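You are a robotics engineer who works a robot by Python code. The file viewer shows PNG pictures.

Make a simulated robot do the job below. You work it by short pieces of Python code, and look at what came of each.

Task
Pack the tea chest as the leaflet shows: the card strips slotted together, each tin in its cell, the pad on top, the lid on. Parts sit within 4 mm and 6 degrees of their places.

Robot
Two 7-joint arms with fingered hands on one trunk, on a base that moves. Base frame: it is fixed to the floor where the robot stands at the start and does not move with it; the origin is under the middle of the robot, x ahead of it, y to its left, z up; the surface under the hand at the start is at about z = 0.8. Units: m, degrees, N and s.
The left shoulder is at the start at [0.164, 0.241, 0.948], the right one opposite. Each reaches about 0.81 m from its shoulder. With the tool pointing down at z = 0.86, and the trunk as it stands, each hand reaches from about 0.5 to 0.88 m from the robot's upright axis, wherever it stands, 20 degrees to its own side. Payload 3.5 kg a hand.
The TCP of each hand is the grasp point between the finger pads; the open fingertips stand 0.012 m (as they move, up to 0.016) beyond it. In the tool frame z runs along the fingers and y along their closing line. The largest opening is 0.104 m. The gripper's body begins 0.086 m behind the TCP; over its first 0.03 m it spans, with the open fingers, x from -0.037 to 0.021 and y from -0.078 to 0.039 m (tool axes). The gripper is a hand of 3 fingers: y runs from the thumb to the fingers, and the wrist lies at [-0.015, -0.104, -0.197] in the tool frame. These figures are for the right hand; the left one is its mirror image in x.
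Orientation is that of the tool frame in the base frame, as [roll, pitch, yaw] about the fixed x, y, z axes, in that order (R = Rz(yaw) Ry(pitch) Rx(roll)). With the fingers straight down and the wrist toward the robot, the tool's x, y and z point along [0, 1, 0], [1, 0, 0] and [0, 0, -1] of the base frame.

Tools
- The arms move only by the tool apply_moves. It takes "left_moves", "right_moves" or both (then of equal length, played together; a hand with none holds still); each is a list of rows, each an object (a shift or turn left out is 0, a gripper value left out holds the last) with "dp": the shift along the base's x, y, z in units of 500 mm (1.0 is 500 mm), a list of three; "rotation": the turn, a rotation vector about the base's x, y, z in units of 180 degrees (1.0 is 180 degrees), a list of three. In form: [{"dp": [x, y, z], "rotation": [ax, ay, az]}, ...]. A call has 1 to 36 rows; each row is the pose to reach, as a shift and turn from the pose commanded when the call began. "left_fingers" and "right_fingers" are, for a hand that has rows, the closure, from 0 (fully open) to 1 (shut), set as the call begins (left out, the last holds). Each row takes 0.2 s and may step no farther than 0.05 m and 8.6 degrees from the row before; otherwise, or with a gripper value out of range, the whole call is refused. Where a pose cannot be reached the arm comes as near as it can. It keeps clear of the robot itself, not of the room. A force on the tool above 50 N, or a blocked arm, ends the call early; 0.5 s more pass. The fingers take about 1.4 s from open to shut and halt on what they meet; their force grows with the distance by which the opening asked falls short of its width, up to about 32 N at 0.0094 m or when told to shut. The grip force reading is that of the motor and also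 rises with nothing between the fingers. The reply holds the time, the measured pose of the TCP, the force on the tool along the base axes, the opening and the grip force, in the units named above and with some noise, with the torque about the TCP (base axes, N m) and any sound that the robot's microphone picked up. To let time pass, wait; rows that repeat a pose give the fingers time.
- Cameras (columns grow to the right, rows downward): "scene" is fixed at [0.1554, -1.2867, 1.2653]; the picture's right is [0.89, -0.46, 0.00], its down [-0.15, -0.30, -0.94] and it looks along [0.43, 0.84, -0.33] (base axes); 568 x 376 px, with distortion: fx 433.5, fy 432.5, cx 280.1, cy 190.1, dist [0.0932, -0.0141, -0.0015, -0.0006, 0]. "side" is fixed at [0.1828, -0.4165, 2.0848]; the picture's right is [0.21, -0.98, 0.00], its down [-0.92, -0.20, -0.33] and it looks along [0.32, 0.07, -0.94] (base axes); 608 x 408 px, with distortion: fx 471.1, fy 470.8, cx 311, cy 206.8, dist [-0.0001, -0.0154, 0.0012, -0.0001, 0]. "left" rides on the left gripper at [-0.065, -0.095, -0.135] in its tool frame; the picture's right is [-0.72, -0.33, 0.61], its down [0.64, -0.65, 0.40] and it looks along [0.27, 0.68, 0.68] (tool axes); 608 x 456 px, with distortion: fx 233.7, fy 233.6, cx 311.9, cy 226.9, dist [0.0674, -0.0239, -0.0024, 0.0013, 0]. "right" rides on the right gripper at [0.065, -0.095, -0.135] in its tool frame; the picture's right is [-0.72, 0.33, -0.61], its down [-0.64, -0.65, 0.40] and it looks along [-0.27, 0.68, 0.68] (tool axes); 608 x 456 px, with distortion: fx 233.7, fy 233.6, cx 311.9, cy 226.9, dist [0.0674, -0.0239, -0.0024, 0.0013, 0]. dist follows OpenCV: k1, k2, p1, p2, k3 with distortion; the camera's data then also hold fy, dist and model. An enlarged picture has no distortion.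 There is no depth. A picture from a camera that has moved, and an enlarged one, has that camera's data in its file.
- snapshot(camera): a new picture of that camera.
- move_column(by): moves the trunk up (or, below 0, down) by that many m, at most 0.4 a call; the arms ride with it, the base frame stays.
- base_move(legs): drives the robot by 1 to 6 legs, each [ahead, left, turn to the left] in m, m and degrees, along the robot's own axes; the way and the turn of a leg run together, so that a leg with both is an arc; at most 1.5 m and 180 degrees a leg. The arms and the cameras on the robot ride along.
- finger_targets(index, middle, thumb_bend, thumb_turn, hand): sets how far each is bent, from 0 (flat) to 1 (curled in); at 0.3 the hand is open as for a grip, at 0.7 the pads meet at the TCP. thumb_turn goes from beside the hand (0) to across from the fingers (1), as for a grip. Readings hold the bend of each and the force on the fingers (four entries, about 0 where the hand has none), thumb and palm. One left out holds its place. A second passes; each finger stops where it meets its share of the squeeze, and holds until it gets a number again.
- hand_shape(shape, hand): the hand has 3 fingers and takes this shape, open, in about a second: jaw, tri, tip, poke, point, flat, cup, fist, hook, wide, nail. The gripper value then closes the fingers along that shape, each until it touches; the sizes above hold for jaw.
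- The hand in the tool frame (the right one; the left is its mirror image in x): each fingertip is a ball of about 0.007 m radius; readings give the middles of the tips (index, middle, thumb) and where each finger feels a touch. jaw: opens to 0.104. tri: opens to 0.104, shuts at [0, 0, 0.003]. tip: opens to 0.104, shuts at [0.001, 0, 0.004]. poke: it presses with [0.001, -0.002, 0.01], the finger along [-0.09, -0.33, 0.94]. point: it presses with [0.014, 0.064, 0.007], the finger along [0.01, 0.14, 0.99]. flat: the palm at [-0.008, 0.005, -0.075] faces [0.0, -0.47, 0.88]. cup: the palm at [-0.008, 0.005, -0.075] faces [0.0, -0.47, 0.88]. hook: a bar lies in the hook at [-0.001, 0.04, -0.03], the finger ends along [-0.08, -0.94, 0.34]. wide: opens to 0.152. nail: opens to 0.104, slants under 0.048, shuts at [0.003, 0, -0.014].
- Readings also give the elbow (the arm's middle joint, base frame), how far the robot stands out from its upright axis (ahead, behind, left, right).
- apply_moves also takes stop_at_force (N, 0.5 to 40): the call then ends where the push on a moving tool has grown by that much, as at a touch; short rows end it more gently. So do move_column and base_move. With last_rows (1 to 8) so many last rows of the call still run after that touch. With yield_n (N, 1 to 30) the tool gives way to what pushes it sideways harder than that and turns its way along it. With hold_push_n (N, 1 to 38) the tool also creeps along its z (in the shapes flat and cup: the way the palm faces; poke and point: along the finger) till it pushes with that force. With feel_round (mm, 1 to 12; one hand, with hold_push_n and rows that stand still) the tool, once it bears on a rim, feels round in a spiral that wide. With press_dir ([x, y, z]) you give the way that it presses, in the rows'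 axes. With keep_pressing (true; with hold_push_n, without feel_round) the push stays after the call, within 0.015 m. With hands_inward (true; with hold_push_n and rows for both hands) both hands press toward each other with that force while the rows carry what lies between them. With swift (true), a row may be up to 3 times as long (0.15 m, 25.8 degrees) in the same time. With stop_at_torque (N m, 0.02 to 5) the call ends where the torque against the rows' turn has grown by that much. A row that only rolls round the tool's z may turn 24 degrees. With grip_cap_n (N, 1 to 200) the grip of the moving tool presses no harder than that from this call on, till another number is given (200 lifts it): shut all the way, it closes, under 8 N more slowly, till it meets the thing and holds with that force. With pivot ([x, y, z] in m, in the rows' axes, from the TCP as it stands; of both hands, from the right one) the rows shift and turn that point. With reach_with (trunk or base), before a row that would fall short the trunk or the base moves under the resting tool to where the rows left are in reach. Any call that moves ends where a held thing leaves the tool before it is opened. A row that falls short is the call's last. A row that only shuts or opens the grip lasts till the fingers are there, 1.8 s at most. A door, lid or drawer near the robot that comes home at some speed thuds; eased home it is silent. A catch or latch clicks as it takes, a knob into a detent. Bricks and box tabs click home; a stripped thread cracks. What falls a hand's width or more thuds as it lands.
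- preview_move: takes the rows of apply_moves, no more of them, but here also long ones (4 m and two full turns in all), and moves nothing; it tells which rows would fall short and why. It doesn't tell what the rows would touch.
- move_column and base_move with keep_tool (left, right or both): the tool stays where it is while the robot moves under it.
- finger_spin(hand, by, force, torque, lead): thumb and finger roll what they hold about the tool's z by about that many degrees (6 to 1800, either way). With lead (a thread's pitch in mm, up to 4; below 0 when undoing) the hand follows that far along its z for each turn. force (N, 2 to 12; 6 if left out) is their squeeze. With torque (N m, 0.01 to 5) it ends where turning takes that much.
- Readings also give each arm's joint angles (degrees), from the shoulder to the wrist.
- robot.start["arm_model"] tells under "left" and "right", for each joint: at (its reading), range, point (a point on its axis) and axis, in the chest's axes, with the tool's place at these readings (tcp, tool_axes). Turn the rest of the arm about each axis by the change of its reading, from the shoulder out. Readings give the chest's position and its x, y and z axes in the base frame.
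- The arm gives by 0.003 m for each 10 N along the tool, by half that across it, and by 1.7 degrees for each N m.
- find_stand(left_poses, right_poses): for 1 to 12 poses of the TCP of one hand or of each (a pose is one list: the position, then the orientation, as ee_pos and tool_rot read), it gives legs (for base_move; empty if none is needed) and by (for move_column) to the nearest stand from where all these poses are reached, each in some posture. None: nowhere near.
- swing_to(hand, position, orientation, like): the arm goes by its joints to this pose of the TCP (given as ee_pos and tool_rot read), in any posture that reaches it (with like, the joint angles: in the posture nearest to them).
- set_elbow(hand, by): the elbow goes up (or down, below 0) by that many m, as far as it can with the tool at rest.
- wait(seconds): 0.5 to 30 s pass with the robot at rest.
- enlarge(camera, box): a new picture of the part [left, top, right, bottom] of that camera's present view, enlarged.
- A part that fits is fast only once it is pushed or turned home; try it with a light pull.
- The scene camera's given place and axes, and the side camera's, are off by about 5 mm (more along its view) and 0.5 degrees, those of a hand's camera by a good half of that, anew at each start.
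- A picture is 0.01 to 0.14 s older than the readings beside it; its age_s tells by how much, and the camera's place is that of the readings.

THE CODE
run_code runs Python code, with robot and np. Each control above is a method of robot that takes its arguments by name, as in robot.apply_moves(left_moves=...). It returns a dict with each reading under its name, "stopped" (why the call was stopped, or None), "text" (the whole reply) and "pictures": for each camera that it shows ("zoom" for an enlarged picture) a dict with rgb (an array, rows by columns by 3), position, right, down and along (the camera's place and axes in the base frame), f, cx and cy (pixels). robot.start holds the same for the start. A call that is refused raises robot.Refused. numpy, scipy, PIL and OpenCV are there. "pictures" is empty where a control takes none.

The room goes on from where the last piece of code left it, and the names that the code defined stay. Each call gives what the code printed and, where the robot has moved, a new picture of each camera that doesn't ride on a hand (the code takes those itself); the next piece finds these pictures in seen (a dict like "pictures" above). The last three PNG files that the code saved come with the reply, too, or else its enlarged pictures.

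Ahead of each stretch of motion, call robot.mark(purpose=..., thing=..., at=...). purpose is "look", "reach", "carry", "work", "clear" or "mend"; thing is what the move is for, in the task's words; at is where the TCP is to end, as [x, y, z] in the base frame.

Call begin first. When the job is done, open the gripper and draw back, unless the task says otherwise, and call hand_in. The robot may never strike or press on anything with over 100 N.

Request:
begin()

```text
The code runs in /workdir/runs/start0.
time_s: 0.0
left_ee_pos: [0.5589, 0.0994, 1.2188]
left_tool_rot: [-180.0, 0.0, 90.0]
left_ft_force: [0.1, 1.0, 1.0]
left_torque: [0.01, 0.03, 0.01]
left_grip_width: 0.1037
left_finger_force: 0.1
left_shape: jaw
left_bend: [0.3, 0.3, 0.3, 0.97]
left_finger forces: [0.0, 0.1, 0.0, 0.0, 0.1, 0.1]
left_fingertips: [[-0.006, 0.0583, 0.0041], [0.0113, 0.059, 0.0039], [0.0001, -0.0593, 0.0025]]
left_joint angles: [165.2, 4.9, -69.0, 39.8, 82.1, -115.2, 35.8]
left_elbow: [0.3442, 0.2424, 1.1897]
right_ee_pos: [0.4418, -0.3553, 1.072]
right_tool_rot: [180.0, -0.1, 90.0]
right_ft_force: [-0.1, -0.8, 0.6]
right_torque: [0.01, -0.02, -0.01]
right_grip_width: 0.1037
right_finger_force: 0.1
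right_shape: jaw
right_bend: [0.3, 0.3, 0.3, 0.97]
right_finger forces: [0.0, 0.2, 0.1, 0.0, 0.0, 0.0]
right_fingertips: [[0.0063, 0.0581, 0.0029], [-0.0114, 0.0591, 0.0039], [0.0004, -0.0586, 0.0023]]
right_joint angles: [159.2, 69.8, -70.2, 108.1, 102.2, -115.2, 41.4]
right_elbow: [0.2479, -0.5129, 1.0462]
trunk travel left (down, up): [-0.05, 0.704]
robot x, y, heading: [-0.0015, 0.0016, 0.1]
stands out: [0.635, 0.24, 0.315, 0.583]
chest position: [0.146, 0.0005, 0.9553]
chest axes: [[0.9141, 0.0, -0.4054], [0.0, 1.0, 0.0], [0.4054, 0.0, 0.9141]]
at 0 s; pictures: scene, side
```

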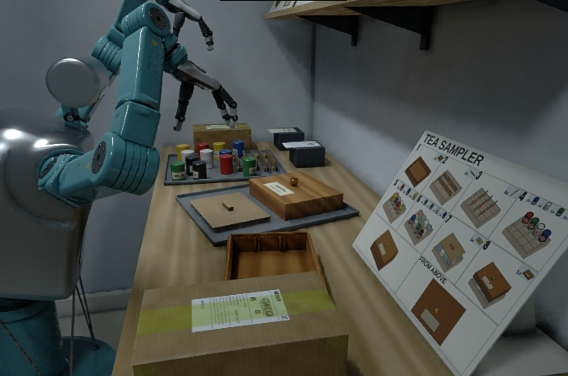

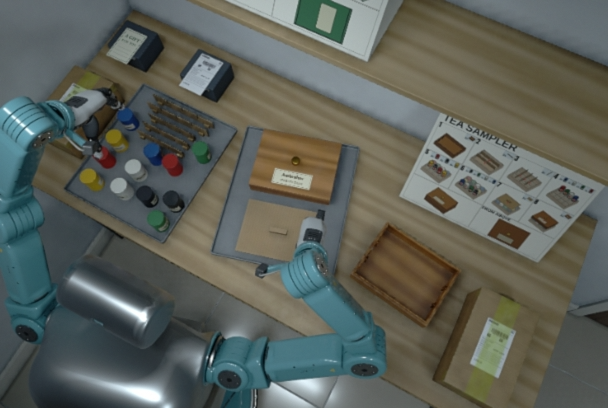

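```python
from PIL import Image
import cv2, os
def sv(p,name):
    a = p['rgb'] if isinstance(p,dict) else p
    Image.fromarray(np.asarray(a).astype(np.uint8)).save(name)
r=robot.enlarge(camera='scene',box=[345,120,568,376]); z=r['pictures']['zoom']; print(z['rgb'].shape, {k:v for k,v in z.items() if k!='rgb'}); sv(z,'a.png')
r=robot.enlarge(camera='side',box=[395,105,608,270]); z=r['pictures']['zoom']; sv(z,'b.png')
r=robot.enlarge(camera='side',box=[55,75,245,250]); z=r['pictures']['zoom']; sv(z,'c.png')
print(robot.start.keys())
print(robot.start['arm_model'])
```

```text
(377, 568, 3) {'position': array([ 0.1554, -1.2867,  1.2653]), 'right': array([ 0.8877, -0.4605,  0.    ]), 'down': array([-0.1537, -0.2963, -0.9426]), 'along': array([ 0.4341,  0.8368, -0.3338]), 'f': 644.4, 'cx': 149.2, 'cy': 103.8, 'age_s': 0.056}
dict_keys(['stopped', 'text', 'time_s', 'left_ee_pos', 'left_tool_rot', 'left_ft_force', 'left_torque', 'left_grip_width', 'left_finger_force', 'left_shape', 'left_bend', 'left_finger forces', 'left_fingertips', 'left_joint angles', 'left_elbow', 'right_ee_pos', 'right_tool_rot', 'right_ft_force', 'right_torque', 'right_grip_width', 'right_finger_force', 'right_shape', 'right_bend', 'right_finger forces', 'right_fingertips', 'right_joint angles', 'right_elbow', 'trunk travel left (down, up)', 'robot x, y, heading', 'stands out', 'chest position', 'chest axes', 'pictures', 'arm_model'])
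{'left': {'at': [165.22, 4.89, -68.95, 39.79, 82.08, -115.17, 35.82], 'range': [[-66.0, 170.0], [-23.0, 147.0], [-147.0, 147.0], [2.0, 144.0], [-164.0, 164.0], [-115.0, 115.0], [-172.0, 172.0]], 'point': [[0.02, 0.1735, 0.0], [0.02, 0.2405, 0.0], [0.043, 0.2482, 0.0872], [0.0873, 0.2395, 0.2954], [0.0979, 0.2144, 0.385], [0.0953, 0.1141, 0.5455], [0.1433, 0.1141, 0.5187]], 'axis': [[0.0, -1.0, 0.0], [-0.9669, 0.0, 0.2551], [-0.2542, -0.0852, -0.9634], [0.9102, -0.3578, -0.2085], [0.014, 0.5297, -0.8481], [-0.2845, -0.811, -0.5113], [-0.8735, -0.0005, 0.4868]], 'slides': [False, False, False, False, False, False, False], 'tcp': [0.2706, 0.0991, 0.4074], 'tool_axes': [[-0.0005, 1.0, 0.0], [0.9145, 0.0005, 0.4047], [0.4047, 0.0002, -0.9145]]}, 'right': {'at': [159.22, 69.81, -70.16, 108.05, 102.17, -115.17, 41.44], 'range': [[-66.0, 170.0], [-23.0, 147.0], [-147.0, 147.0], [2.0, 144.0], [-164.0, 164.0], [-115.0, 115.0], [-172.0, 172.0]], 'point': [[0.02, -0.1735, 0.0], [0.02, -0.2405, 0.0], [0.0311, -0.3254, 0.0292], [0.0568, -0.5143, 0.1245], [0.0564, -0.4836, 0.2129], [0.0485, -0.3701, 0.3642], [0.0965, -0.3701, 0.3375]], 'axis': [[0.0, -1.0, 0.0], [0.935, 0.0, -0.3547], [0.1224, -0.9386, 0.3227], [-0.9925, -0.1171, 0.0359], [-0.0419, 0.5995, 0.7993], [0.3217, -0.7493, 0.5789], [0.8739, -0.0003, -0.4861]], 'slides': [False, False, False, False, False, False, False], 'tcp': [0.2239, -0.3551, 0.2263], 'tool_axes': [[0.0, 1.0, -0.0006], [0.9141, 0.0003, 0.4054], [0.4054, -0.0005, -0.9141]]}}
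at 0 s; pictures: a.png, b.png, c.png
```

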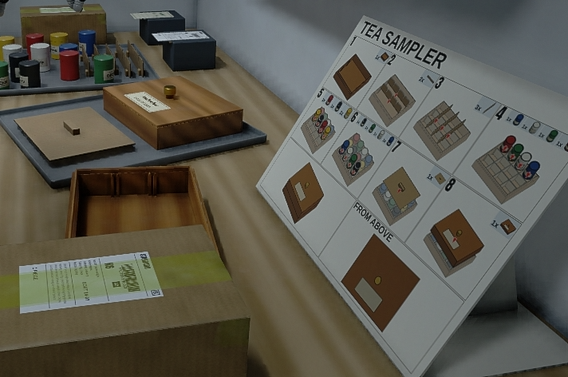

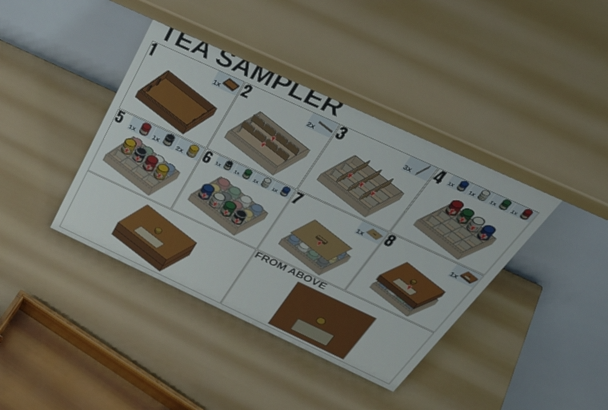

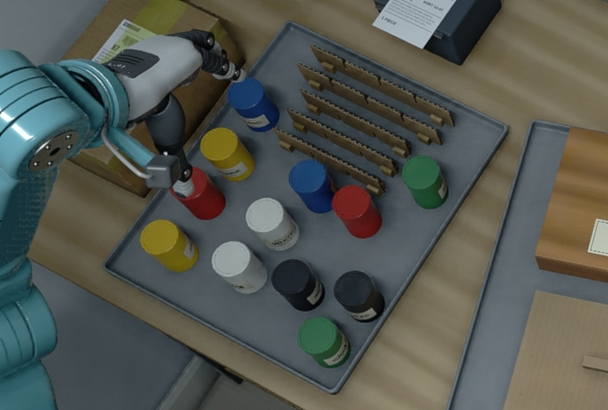

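```python
def zoom(cam,box,name=None):
    r=robot.enlarge(camera=cam,box=[int(b) for b in box]); z=r['pictures']['zoom']
    if name: sv(z,name)
    return z
z=zoom('side',[420,125,510,185],'a.png')
z=zoom('side',[495,145,590,210],'b.png')
z=zoom('side',[410,150,500,210],'c.png')
```

```text
at 0 s; pictures: a.png, b.png, c.png
```

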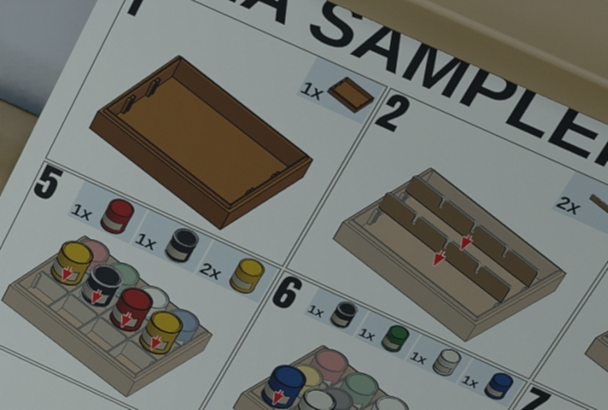

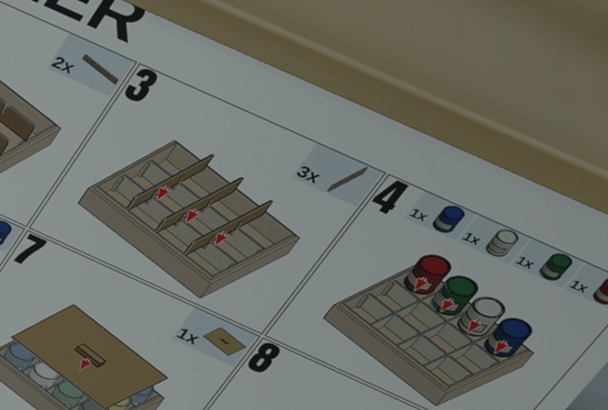

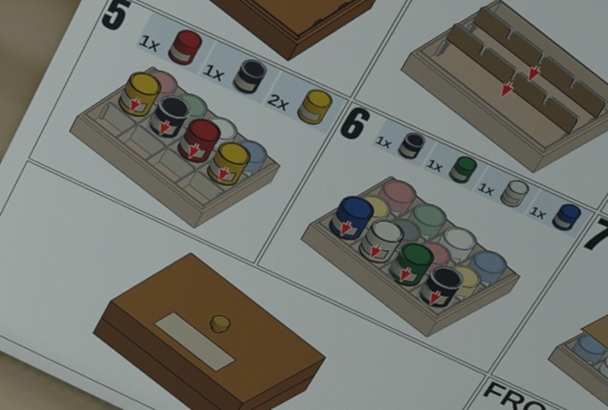

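```python
z=zoom('side',[470,180,570,250],'a.png')
z=zoom('side',[340,215,475,335],'b.png')
z=zoom('side',[200,115,370,275],'c.png')
```

```text
at 0 s; pictures: a.png, b.png, c.png
```

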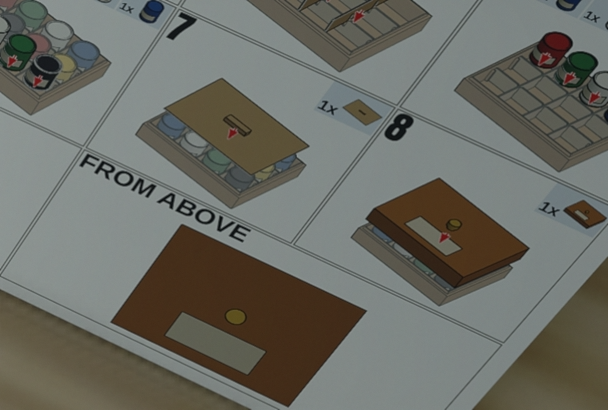

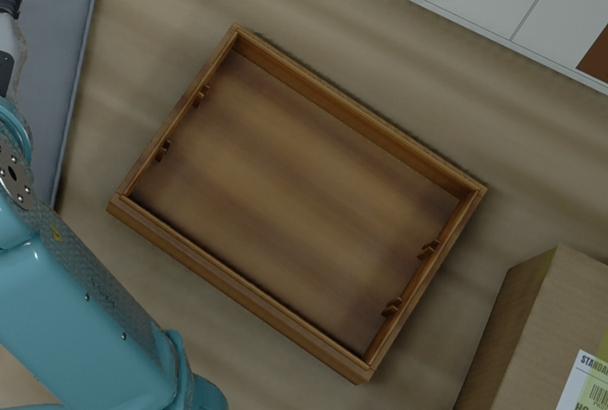

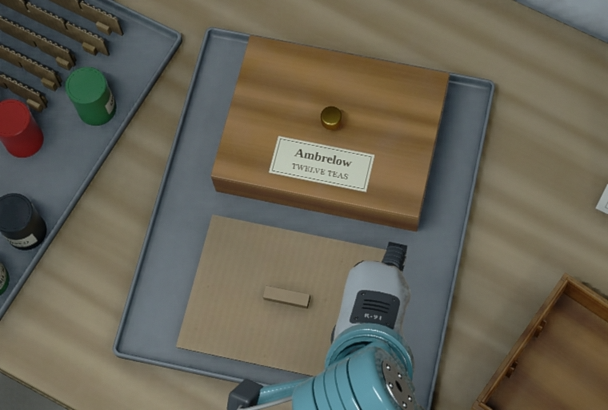

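```python
z=zoom('side',[130,85,225,165],'a.png')
z=zoom('scene',[160,125,290,195],'b.png')
z=zoom('scene',[215,215,335,295],'c.png')
```

```text
at 0 s; pictures: a.png, b.png, c.png
```

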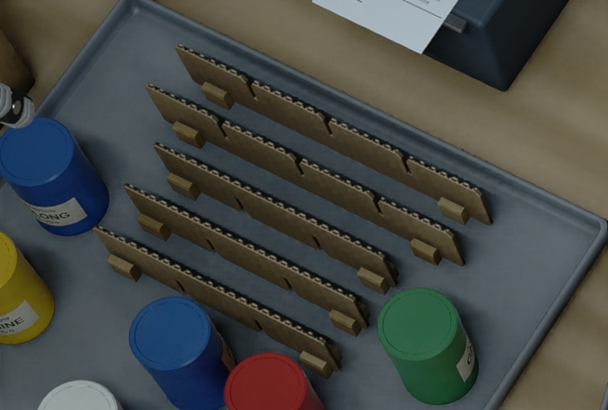

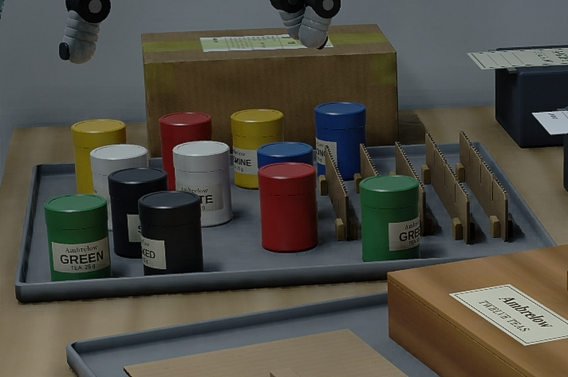

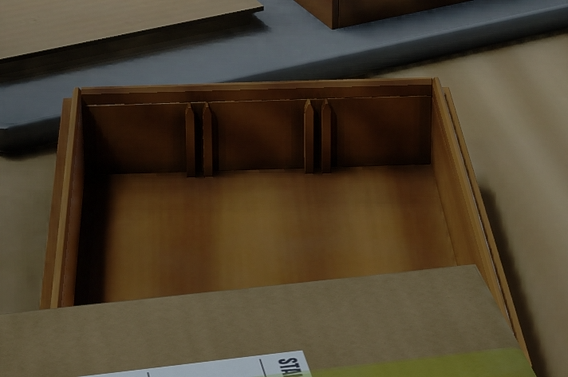

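```python
def snap(cam,name=None):
    p=robot.snapshot(camera=cam)['pictures'][cam]
    if name: sv(p,name)
    return p
pl=snap('left','a.png'); pr=snap('right','b.png')
for p in (pl,pr): print({k:v for k,v in p.items() if k!='rgb'})
ps=snap('side'); pc=snap('scene')
for p in (ps,pc): print({k:v for k,v in p.items() if k!='rgb'})
```

```text
{'position': array([0.4632, 0.0337, 1.3541]), 'right': array([-0.3257, -0.7196, -0.6133]), 'down': array([-0.654 ,  0.6399, -0.4035]), 'along': array([ 0.6829,  0.2697, -0.679 ]), 'f': 233.7, 'cx': 311.9, 'cy': 226.9, 'fy': 233.6, 'dist': array([ 0.0674, -0.0239, -0.0024,  0.0013,  0.    ]), 'model': 'radial', 'age_s': 0.04}
{'position': array([ 0.3486, -0.2918,  1.206 ]), 'right': array([ 0.326 , -0.7181,  0.6148]), 'down': array([-0.6525, -0.6415, -0.4033]), 'along': array([ 0.6841, -0.2696, -0.6777]), 'f': 233.7, 'cx': 311.9, 'cy': 226.9, 'fy': 233.6, 'dist': array([ 0.0674, -0.0239, -0.0024,  0.0013,  0.    ]), 'model': 'radial', 'age_s': 0.029}
{'position': array([ 0.1828, -0.4165,  2.0848]), 'right': array([ 0.2092, -0.9779,  0.    ]), 'down': array([-0.9228, -0.1974, -0.3308]), 'along': array([ 0.3235,  0.0692, -0.9437]), 'f': 471.1, 'cx': 311.0, 'cy': 206.8, 'fy': 470.8, 'dist': array([-0.0001, -0.0154,  0.0012, -0.0001,  0.    ]), 'model': 'radial', 'age_s': 0.097}
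{'position': array([ 0.1554, -1.2867,  1.2653]), 'right': array([ 0.8877, -0.4605,  0.    ]), 'down': array([-0.1537, -0.2963, -0.9426]), 'along': array([ 0.4341,  0.8368, -0.3338]), 'f': 433.5, 'cx': 280.1, 'cy': 190.1, 'fy': 432.5, 'dist': array([ 0.0932, -0.0141, -0.0015, -0.0006,  0.    ]), 'model': 'radial', 'age_s': 0.056}
at 0 s; pictures: a.png, b.png
```

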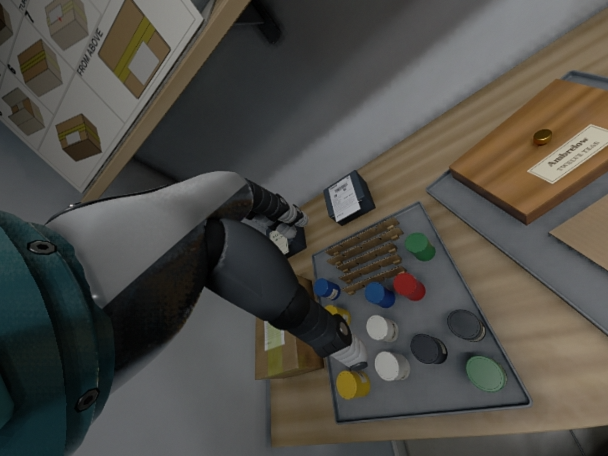

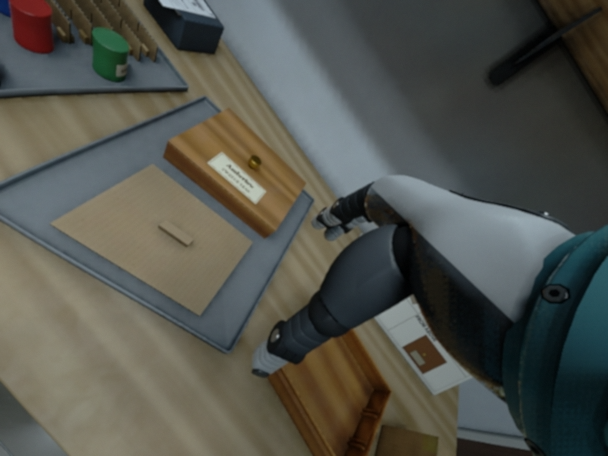

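```python
from scipy.spatial.transform import Rotation as Rot
np.set_printoptions(precision=4,suppress=True,linewidth=160)
def K(p): return np.array([[p['f'],0,p['cx']],[0,p.get('fy',p['f']),p['cy']],[0,0,1.]])
def Rc(p): return np.array([p['right'],p['down'],p['along']],float)
def ray(p,uv):
    d=p.get('dist')
    if d is not None and np.any(d):
        n=cv2.undistortPointsIter(np.array([[uv]],float),K(p),np.array(d,float),None,None,(3,100,1e-9))[0,0]
    else:
        n=np.array([(uv[0]-p['cx'])/p['f'],(uv[1]-p['cy'])/p.get('fy',p['f'])])
    v=Rc(p).T@np.array([n[0],n[1],1.]); return np.array(p['position'],float), v/np.linalg.norm(v)
def onz(p,uv,z):
    o,v=ray(p,uv); return o+v*(z-o[2])/v[2]
def proj(p,X):
    X=np.atleast_2d(np.array(X,float)); c=(X-p['position'])@Rc(p).T
    d=p.get('dist'); d=np.zeros(5) if d is None else np.array(d,float)
    return cv2.projectPoints(c,np.zeros(3),np.zeros(3),K(p),d)[0][:,0,:]
def tri(*obs):
    A=np.zeros((3,3));b=np.zeros(3);rs=[]
    for p,uv in obs:
        o,v=ray(p,uv);M=np.eye(3)-np.outer(v,v);A+=M;b+=M@o;rs.append((o,M))
    X=np.linalg.solve(A,b); return X,[round(float(np.linalg.norm(M@(X-o))),4) for o,M in rs]
Zs_chest=zoom('side',[340,215,475,335]); Zc_chest=zoom('scene',[215,215,335,295])
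Zs_tins=zoom('side',[55,75,245,250]); Zc_tins=zoom('scene',[160,125,290,195])
Zs_strips=zoom('side',[130,85,225,165]); Zs_lid=zoom('side',[200,115,370,275])
print('chest corner far-left rim', tri((Zs_chest,(237,25)),(Zc_chest,(436,79))))
print('chest corner near-left rim', tri((Zs_chest,(117,193)),(Zc_chest,(78,88))))
for n,a,b in [('green near',(318,339),(76,203)),('black r',(355,289),(170,199)),('black l',(293,278),(137,175)),('red',(353,203),(287,170)),('green far',(422,174),(389,183)),('blue mid',(308,177),(284,148)),('white far',(266,215),(200,147)),('white near',(231,258),(118,152)),('yellow near',(160,237),(98,125)),('yellow far',(220,145),(257,114)),('blue far',(247,94),(340,107))]:
    print(n,tri((Zs_tins,a),(Zc_tins,b)))
for uv in [(35,195),(430,408),(595,218),(130,8)]:
    print(uv,onz(ps,uv,0.8))
for uv in [(237,25),(487,189),(372,370),(117,193)]: print(onz(Zs_chest,uv,0.85))
```

```text
chest corner far-left rim (array([ 0.6058, -0.5421,  0.8594]), [0.003, 0.003])
chest corner near-left rim (array([ 0.4536, -0.4728,  0.8587]), [0.0041, 0.0041])
green near (array([0.4803, 0.0727, 0.8756]), [0.0065, 0.0065])
black r (array([0.5465, 0.0496, 0.8761]), [0.0049, 0.0049])
black l (array([0.544 , 0.125 , 0.8768]), [0.0047, 0.0047])
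red (array([0.6521, 0.0854, 0.8766]), [0.0052, 0.0052])
green far (array([0.7078, 0.015 , 0.8758]), [0.0058, 0.0058])
blue mid (array([0.6737, 0.1493, 0.8772]), [0.0052, 0.0052])
white far (array([0.614 , 0.1824, 0.8779]), [0.0046, 0.0046])
white near (array([0.5526, 0.2057, 0.8759]), [0.0042, 0.0042])
yellow near (array([0.5607, 0.2967, 0.8777]), [0.0049, 0.0049])
yellow far (array([0.6929, 0.2683, 0.8783]), [0.0059, 0.0059])
blue far (array([0.7675, 0.2599, 0.8782]), [0.0058, 0.0058])
(35, 195) [0.4909 0.4739 0.8   ]
(430, 408) [ 0.1618 -0.7269  0.8   ]
(595, 218) [ 0.7612 -1.1271  0.8   ]
(130, 8) [1.1965 0.4302 0.8   ]
[ 0.6061 -0.5419  0.85  ]
[ 0.5147 -0.7527  0.85  ]
[ 0.3595 -0.6831  0.85  ]
[ 0.4514 -0.4721  0.85  ]
at 0 s; pictures: 021_zoom.png, 022_zoom.png, 023_zoom.png
```

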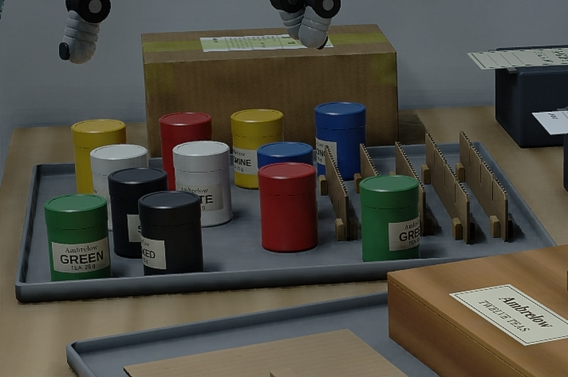

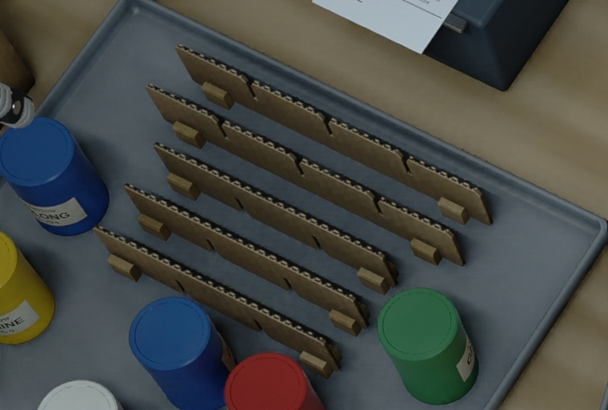

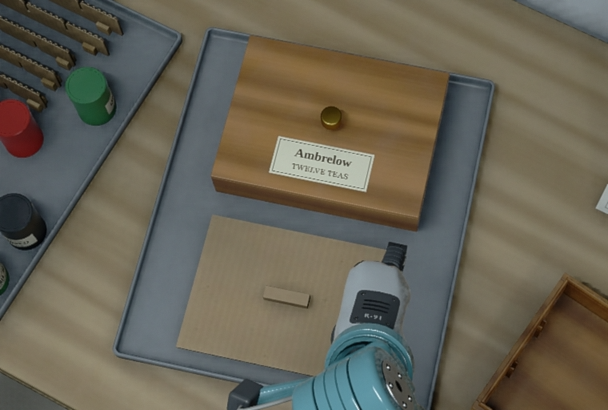

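```python
Zc_strips=zoom('scene',[225,138,290,183],'a.png')
Zl_strips=zoom('left',[310,205,430,305],'b.png')
Zr_strips=zoom('right',[0,0,190,110],'c.png')
```

```text
at 0 s; pictures: a.png, b.png, c.png
```

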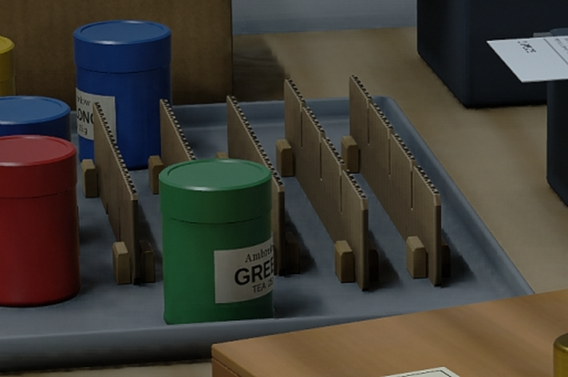

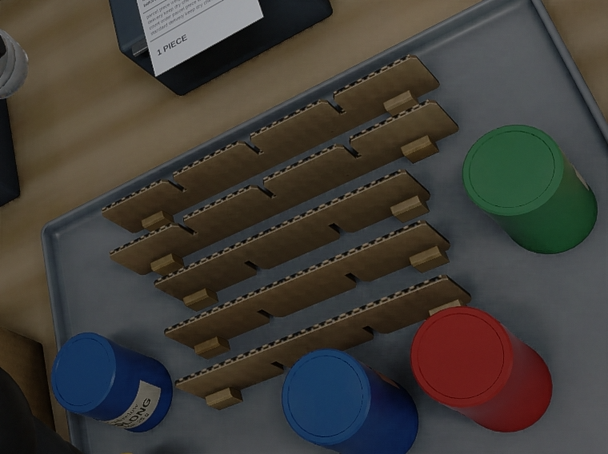

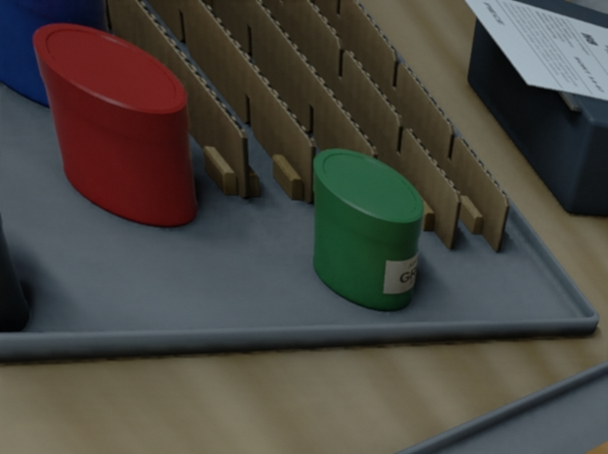

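```python
Zr_lid=zoom('right',[40,85,330,320],'a.png')
Zl_lid=zoom('left',[420,60,608,280],'b.png')
Zc_lid=zoom('scene',[170,165,365,250],'c.png')
```

```text
at 0 s; pictures: a.png, b.png, c.png
```

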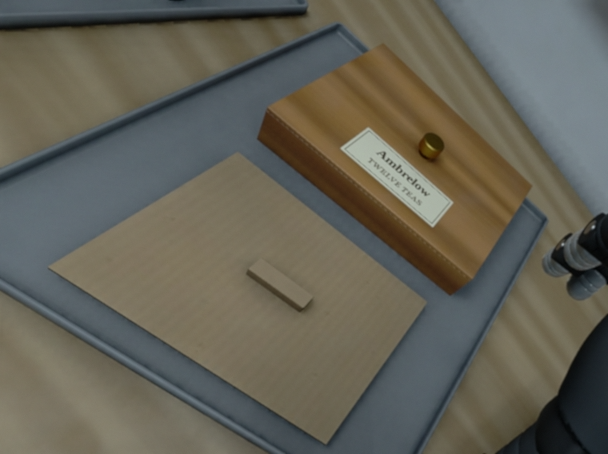

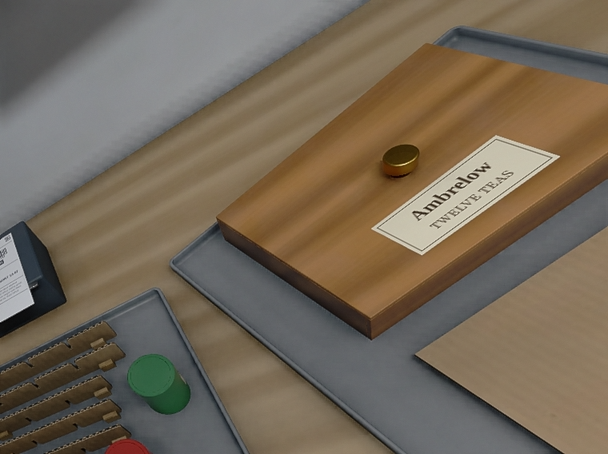

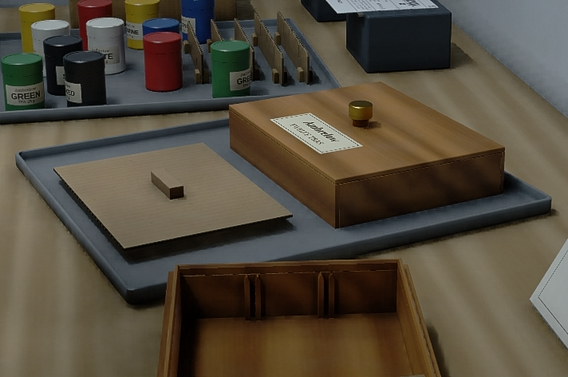

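```python
Zr_chest=zoom('right',[240,310,420,456],'a.png')
Zc_hand=zoom('scene',[150,40,260,140],'b.png')
Zl_tins=zoom('left',[300,260,540,440],'c.png')
```

```text
at 0 s; pictures: a.png, b.png, c.png
```

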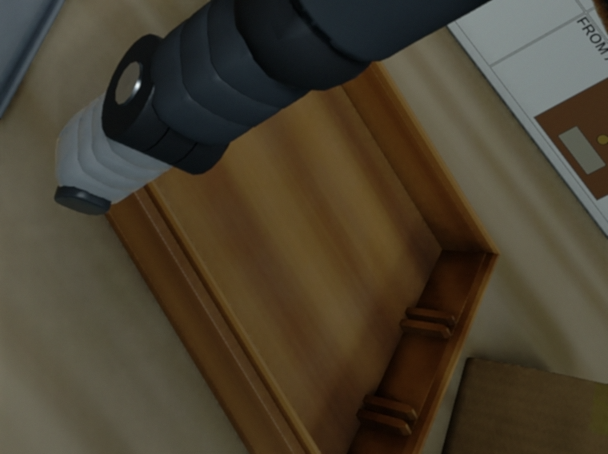

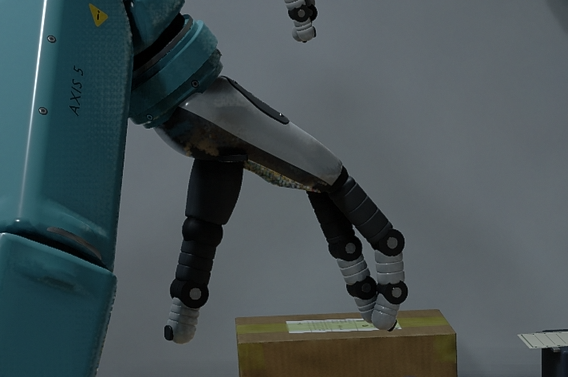

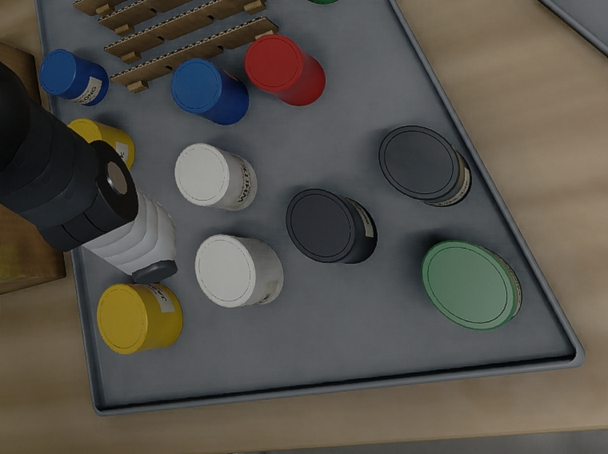

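```python
from scipy.optimize import least_squares
# tag pictures with their camera
for p in (Zs_chest,Zs_tins,Zs_strips,Zs_lid,ps): p['cam']='side'
for p in (Zc_chest,Zc_tins,Zc_strips,Zc_lid,Zc_hand,pc): p['cam']='scene'
for p in (Zl_strips,Zl_lid,Zl_tins,pl): p['cam']='left'
for p in (Zr_strips,Zr_lid,Zr_chest,pr): p['cam']='right'
CAL={c:np.zeros(6) for c in ('side','scene','left','right')}
def cor(p,cal=None):
    c=(cal or CAL)[p['cam']]
    R=Rc(p); q=dict(p)
    q['position']=np.array(p['position'])+R.T@c[:3]
    R2=Rot.from_rotvec(c[3:]).as_matrix().T@R
    # re-orthonormalise
    u,_,vt=np.linalg.svd(R2); R2=u@vt
    q['right'],q['down'],q['along']=R2
    return q
def zoom(cam,box,name=None):
    z=robot.enlarge(camera=cam,box=[int(round(b)) for b in box])['pictures']['zoom']; z['cam']=cam
    if name: sv(z,name)
    return z
def snap(cam,name=None):
    p=robot.snapshot(camera=cam)['pictures'][cam]; p['cam']=cam
    if name: sv(p,name)
    return p
OBS={
'green_far':[(Zs_strips,(418,325)),(Zl_strips,(512,168)),(Zc_strips,(215,174)),(Zr_strips,(368,186))],
'red_mid':[(Zl_strips,(462,354)),(Zr_strips,(111,68)),(Zs_tins,(353,203)),(Zc_tins,(287,170))],
'blue_mid':[(Zs_strips,(171,334)),(Zl_strips,(329,397)),(Zc_tins,(284,148))],
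'blue_far':[(Zs_strips,(38,149)),(Zl_strips,(86,374)),(Zc_strips,(122,31))],
'green_near':[(Zs_tins,(318,339)),(Zc_tins,(76,203)),(Zl_tins,(467,285))],
'black_r':[(Zs_tins,(355,289)),(Zc_tins,(170,199)),(Zl_tins,(418,162))],
'black_l':[(Zs_tins,(293,278)),(Zc_tins,(137,175)),(Zl_tins,(319,226))],
'white_far':[(Zs_tins,(266,215)),(Zc_tins,(200,147)),(Zl_tins,(202,175))],
'white_near':[(Zs_tins,(231,258)),(Zc_tins,(118,152)),(Zl_tins,(224,271))],
'yellow_near':[(Zs_tins,(160,237)),(Zc_tins,(98,125)),(Zl_tins,(122,319))],
'yellow_far':[(Zs_tins,(220,145)),(Zc_tins,(257,114))],
'L1r':[(Zl_strips,(416,56)),(Zr_strips,(507,203)),(Zc_strips,(438,195)),(Zs_strips,(481,192))],
'L2r':[(Zl_strips,(435,101)),(Zr_strips,(459,199)),(Zc_strips,(365,199)),(Zs_strips,(453,233))],
'S1r':[(Zl_strips,(408,172)),(Zs_strips,(389,258))],
'S2r':[(Zl_strips,(429,223)),(Zr_strips,(311,137)),(Zs_strips,(360,300))],
'S3r':[(Zl_strips,(452,277)),(Zr_strips,(245,131)),(Zc_strips,(134,196)),(Zs_strips,(331,342))],
'L1l':[(Zl_strips,(102,212)),(Zc_strips,(353,77)),(Zs_strips,(179,45))],
'L2l':[(Zl_strips,(110,255)),(Zc_strips,(287,77)),(Zs_strips,(148,85))],
'S1l':[(Zl_strips,(155,283)),(Zc_strips,(230,97)),(Zs_strips,(156,144))],
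'S2l':[(Zl_strips,(165,331)),(Zc_strips,(164,101)),(Zs_strips,(126,185))],
'S3l':[(Zl_strips,(176,383)),(Zc_strips,(97,104)),(Zs_strips,(96,227))],
'lid_fl':[(Zs_lid,(211,177)),(Zr_lid,(267,109)),(Zl_lid,(371,318)),(Zc_lid,(229,105))],
'lid_bl':[(Zs_lid,(249,35)),(Zr_lid,(382,43)),(Zl_lid,(216,218)),(Zc_lid,(379,81))],
'lid_br':[(Zs_lid,(449,72)),(Zr_lid,(533,185)),(Zl_lid,(428,43)),(Zc_lid,(505,148))],
'lid_fr':[(Zs_lid,(420,216)),(Zr_lid,(472,279)),(Zc_lid,(336,180))],
'lab_fl':[(Zs_lid,(269,173)),(Zr_lid,(341,149)),(Zl_lid,(423,255)),(Zc_lid,(270,119))],
'lab_bl':[(Zs_lid,(278,136)),(Zr_lid,(368,127)),(Zl_lid,(372,229)),(Zc_lid,(308,113))],
'lab_br':[(Zs_lid,(375,154)),(Zr_lid,(453,203)),(Zl_lid,(497,135)),(Zc_lid,(363,146))],
'lab_fr':[(Zs_lid,(367,192)),(Zr_lid,(433,227)),(Zl_lid,(560,156)),(Zc_lid,(322,154))],
'knob':[(Zs_lid,(330,115)),(Zr_lid,(433,141)),(Zl_lid,(401,155)),(Zc_lid,(360,104))],
'pad_bl':[(Zs_lid,(213,214)),(Zr_lid,(238,152)),(Zl_lid,(415,355)),(Zc_lid,(203,143))],
'pad_fl':[(Zs_lid,(177,347)),(Zr_lid,(49,267)),(Zc_lid,(53,167))],
'pad_fr':[(Zr_lid,(326,444)),(Zc_lid,(124,247))],
'pad_br':[(Zr_lid,(427,302)),(Zc_lid,(292,214))],
'ch_bl':[(Zs_chest,(236,24)),(Zc_chest,(437,78))],
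'ch_fl':[(Zs_chest,(116,193)),(Zc_chest,(77,88))],
'ch_br':[(Zs_chest,(488,188)),(Zr_chest,(499,254))],
}
SIG={'side':(0.005,0.5),'scene':(0.005,0.5),'left':(0.003,0.3),'right':(0.003,0.3)}
def fproj(p,X):
    c=Rc(p)@(X-p['position']); return np.array([p['f']*c[0]/c[2]+p['cx'],p.get('fy',p['f'])*c[1]/c[2]+p['cy']])
def BA(OBS,extra=None):
    cams=list(CAL); names=list(OBS)
    X0=np.array([tri(*[(cor(p),uv) for p,uv in OBS[n]])[0] for n in names])
    def unpack(x): return {c:x[6*i:6*i+6] for i,c in enumerate(cams)}, x[24:].reshape(-1,3)
    def res(x):
        cal,X=unpack(x); r=[]; cache={}
        for n,Xi in zip(names,X):
            for p,uv in OBS[n]:
                if id(p) not in cache: cache[id(p)]=cor(p,cal)
                r+=list((fproj(cache[id(p)],Xi)-uv)/1.0)
        for c in cams:
            s=SIG[c]; r+=list(cal[c][:3]/(s[0]*np.array([.7,.7,1.2])))+list(cal[c][3:]/np.radians(s[1]*.7))
        if extra: r+=list(extra(cal,dict(zip(names,X))))
        return np.array(r)
    x0=np.concatenate([CAL[c] for c in cams]+[X0.ravel()])
    s=least_squares(res,x0,loss='soft_l1',x_scale=0.003)
    cal,X=unpack(s.x); return cal,dict(zip(names,X)),s
cal,P,s=BA(OBS); CAL.update(cal)
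for c in CAL: print(c,CAL[c][:3]*1000,np.degrees(CAL[c][3:]))
for n in P: print(n,P[n],[np.round(fproj(cor(p),P[n])-uv,1).tolist() for p,uv in OBS[n]])
```

```text
side [ 1.2719 -2.0916 -4.9482] [-0.0155 -0.2219 -0.0938]
scene [0.2951 0.8685 0.538 ] [-0.4533 -0.3126 -0.0207]
left [ 2.3781  0.0906 -1.2883] [0.1308 0.0602 0.4691]
right [-0.9117 -1.7245 -1.6799] [ 0.1219  0.3019 -0.045 ]
green_far [0.7113 0.0298 0.8607] [[0.4, -1.1], [0.2, 2.5], [-0.3, -0.0], [0.7, -0.1]]
red_mid [0.6538 0.1004 0.8619] [[0.1, 1.3], [0.7, 0.3], [-0.9, -0.9], [-0.2, -1.1]]
blue_mid [0.6749 0.1643 0.8615] [[0.8, 0.8], [-1.1, -0.1], [-0.3, -0.1]]
blue_far [0.7712 0.2795 0.86  ] [[-0.6, 3.4], [-0.5, -2.7], [0.1, 0.1]]
green_near [0.4812 0.0869 0.8606] [[0.1, -3.5], [-0.5, 0.2], [0.1, -0.0]]
black_r [0.5467 0.0632 0.861 ] [[-0.6, -0.7], [-0.2, 0.2], [0.3, -0.2]]
black_l [0.5447 0.1423 0.8604] [[-2.0, -1.0], [0.3, 0.2], [0.7, 0.0]]
white_far [0.6145 0.1989 0.8615] [[-0.7, 0.4], [0.1, 0.0], [0.1, -0.4]]
white_near [0.5518 0.2209 0.8598] [[0.1, 1.0], [0.4, -0.1], [-0.2, 0.1]]
yellow_near [0.5602 0.3151 0.8605] [[-0.1, 0.3], [-0.3, 0.0], [-0.1, -0.4]]
yellow_far [0.695  0.2868 0.8611] [[0.2, -0.5], [-0.3, 0.1]]
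L1r [0.8109 0.0264 0.8389] [[-0.4, -1.1], [0.5, -1.5], [-0.6, 1.2], [0.1, 0.4]]
L2r [0.781  0.0347 0.8391] [[-0.2, -1.3], [0.1, -2.2], [-0.2, 1.0], [0.1, 0.7]]
S1r [0.7616 0.07   0.8309] [[-0.0, -0.0], [0.0, 0.0]]
S2r [0.725  0.0756 0.8452] [[0.2, -3.4], [-0.4, 0.6], [-4.8, -0.1]]
S3r [0.6974 0.0844 0.8395] [[-0.5, -1.9], [-0.4, 6.9], [0.3, -0.6], [-2.1, 1.7]]
L1l [0.8705 0.2346 0.8363] [[0.5, -0.0], [0.5, -0.2], [-0.7, 0.3]]
L2l [0.8394 0.2426 0.8381] [[-0.1, -0.1], [-0.1, 0.0], [0.0, -0.0]]
S1l [0.8027 0.2254 0.8369] [[0.2, 1.1], [0.3, -0.3], [0.2, -0.2]]
S2l [0.773  0.2339 0.8365] [[0.2, 1.5], [0.2, -0.2], [0.4, -0.5]]
S3l [0.7428 0.242  0.8368] [[0.3, 0.7], [-0.1, -0.1], [0.4, -0.9]]
lid_fl [ 0.6392 -0.1341  0.8468] [[0.7, -1.1], [0.0, -1.5], [0.7, 0.6], [-0.1, 0.7]]
lid_bl [ 0.8189 -0.1323  0.8469] [[0.6, 0.2], [-0.2, -0.6], [0.0, 0.0], [0.1, 0.1]]
lid_br [ 0.8204 -0.3688  0.8471] [[0.8, 0.5], [-0.6, 0.8], [-0.9, -0.4], [-0.3, -0.4]]
lid_fr [ 0.6406 -0.3694  0.8474] [[-0.8, 0.4], [0.8, -0.2], [0.1, 0.2]]
lab_fl [ 0.6568 -0.1968  0.8484] [[1.0, -1.0], [-0.6, -0.5], [0.4, 0.1], [-0.1, 0.2]]
lab_bl [ 0.7012 -0.1957  0.8485] [[0.5, 0.0], [-0.6, -0.0], [0.2, 0.6], [1.1, -0.7]]
lab_br [ 0.7024 -0.3066  0.8482] [[0.2, 0.3], [0.4, -0.5], [0.1, 0.3], [0.0, 0.1]]
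lab_fr [ 0.6583 -0.3069  0.8477] [[0.0, -1.6], [0.2, 0.0], [0.2, 0.2], [-0.4, 0.3]]
knob [ 0.7295 -0.2503  0.8695] [[0.9, -0.1], [0.6, -0.1], [-0.1, 1.1], [-0.3, -0.3]]
pad_bl [ 0.6069 -0.1401  0.8132] [[0.3, -0.0], [-0.4, 0.2], [-0.1, -0.1], [0.2, -0.2]]
pad_fl [ 0.45   -0.1413  0.8152] [[0.5, -1.0], [-0.7, 0.6], [1.1, -0.2]]
pad_fr [ 0.4504 -0.3505  0.8157] [[-0.3, 0.3], [0.5, -0.2]]
pad_br [ 0.6065 -0.3504  0.8146] [[-0.2, 0.2], [0.2, -0.2]]
ch_bl [ 0.6072 -0.5374  0.8497] [[-0.5, 1.1], [0.5, -0.2]]
ch_fl [ 0.453  -0.4685  0.8488] [[0.4, -1.0], [-0.5, 0.1]]
ch_br [ 0.5185 -0.7528  0.8436] [[-0.0, 0.3], [0.1, -0.2]]
at 0 s; pictures: none, as the robot has not moved
```

```python
Zs_chL=zoom('side',[335,218,435,285],'a.png')
Zs_chR=zoom('side',[385,258,485,328],'b.png')
Zc_chL=zoom('scene',[220,215,320,280],'c.png')
```

```text
at 0 s; pictures: a.png, b.png, c.png
```

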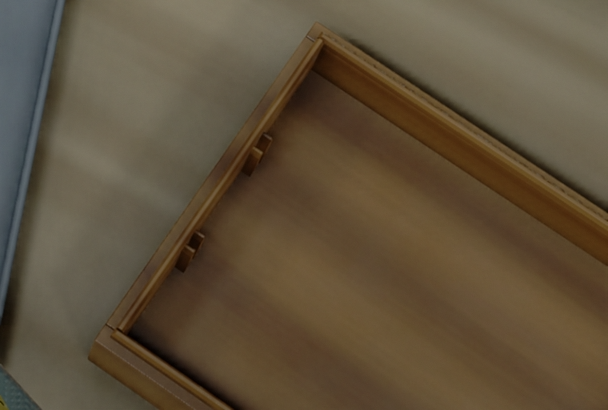

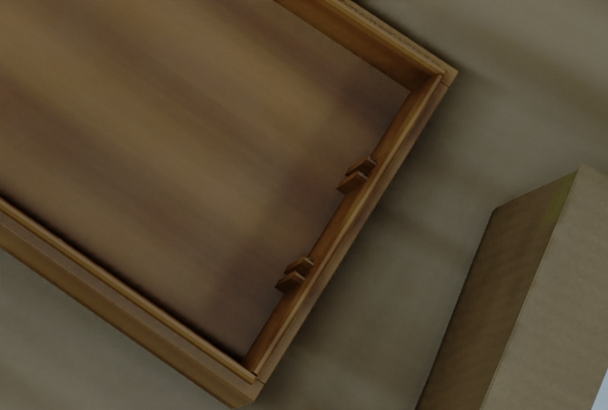

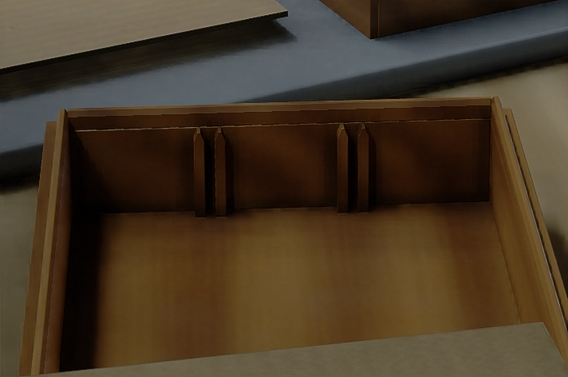

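```python
def crops(items,name,half=40,sc=5,cols=3,gain=1.8,marks=None):
    tiles=[]
    for k,(p,(u,v)) in enumerate(items):
        u=int(round(u));v=int(round(v))
        im=cv2.copyMakeBorder(p['rgb'],2*half+200,2*half+200,2*half+200,2*half+200,cv2.BORDER_CONSTANT)
        o=2*half+200
        c=im[v-half+o:v+half+o,u-half+o:u+half+o]
        c=np.clip(255*(c/255.*gain)**0.85,0,255).astype(np.uint8)
        c=cv2.resize(c,None,fx=sc,fy=sc,interpolation=cv2.INTER_CUBIC).copy()
        for x in range(u-half,u+half):
            if x%10==0:
                X=int((x-(u-half)+.5)*sc); cv2.line(c,(X,0),(X,8),(0,255,255),1); 
                if x%20==0: cv2.putText(c,str(x),(X-12,20),0,.38,(0,255,255),1)
                for y in range(v-half,v+half):
                    if y%10==0: cv2.circle(c,(X,int((y-(v-half)+.5)*sc)),1,(0,255,255),-1)
        for y in range(v-half,v+half):
            if y%20==0:
                Y=int((y-(v-half)+.5)*sc); cv2.putText(c,str(y),(2,Y+4),0,.38,(0,255,255),1)
        if marks:
            for seg in marks[k]:
                seg=np.atleast_2d(seg); q=((seg-np.array([u-half,v-half])+.5)*sc*16).astype(np.int32)
                if len(q)==1: cv2.circle(c,tuple(int(t) for t in q[0]),40,(255,0,255),1,cv2.LINE_AA,4)
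                else: cv2.polylines(c,[q],False,(255,0,255),1,cv2.LINE_AA,4)
        c[:,-1]=255;c[-1]=255
        tiles.append(c)
    while len(tiles)%cols: tiles.append(np.zeros_like(tiles[0]))
    sv(np.vstack([np.hstack(tiles[i:i+cols]) for i in range(0,len(tiles),cols)]),name)
crops([(Zs_chL,(318,48)),(Zs_chL,(112,335)),(Zs_chL,(258,155)),(Zs_chR,(432,78)),(Zs_chR,(250,375)),(Zs_chR,(355,175))],'a.png')
crops([(Zc_chL,(70,130)),(Zc_chL,(495,120)),(Zc_chL,(210,140)),(Zc_chL,(352,135)),(Zc_chL,(210,200)),(Zc_chL,(352,200))],'b.png',gain=2.5)
```

```text
at 0 s; pictures: a.png, b.png
```

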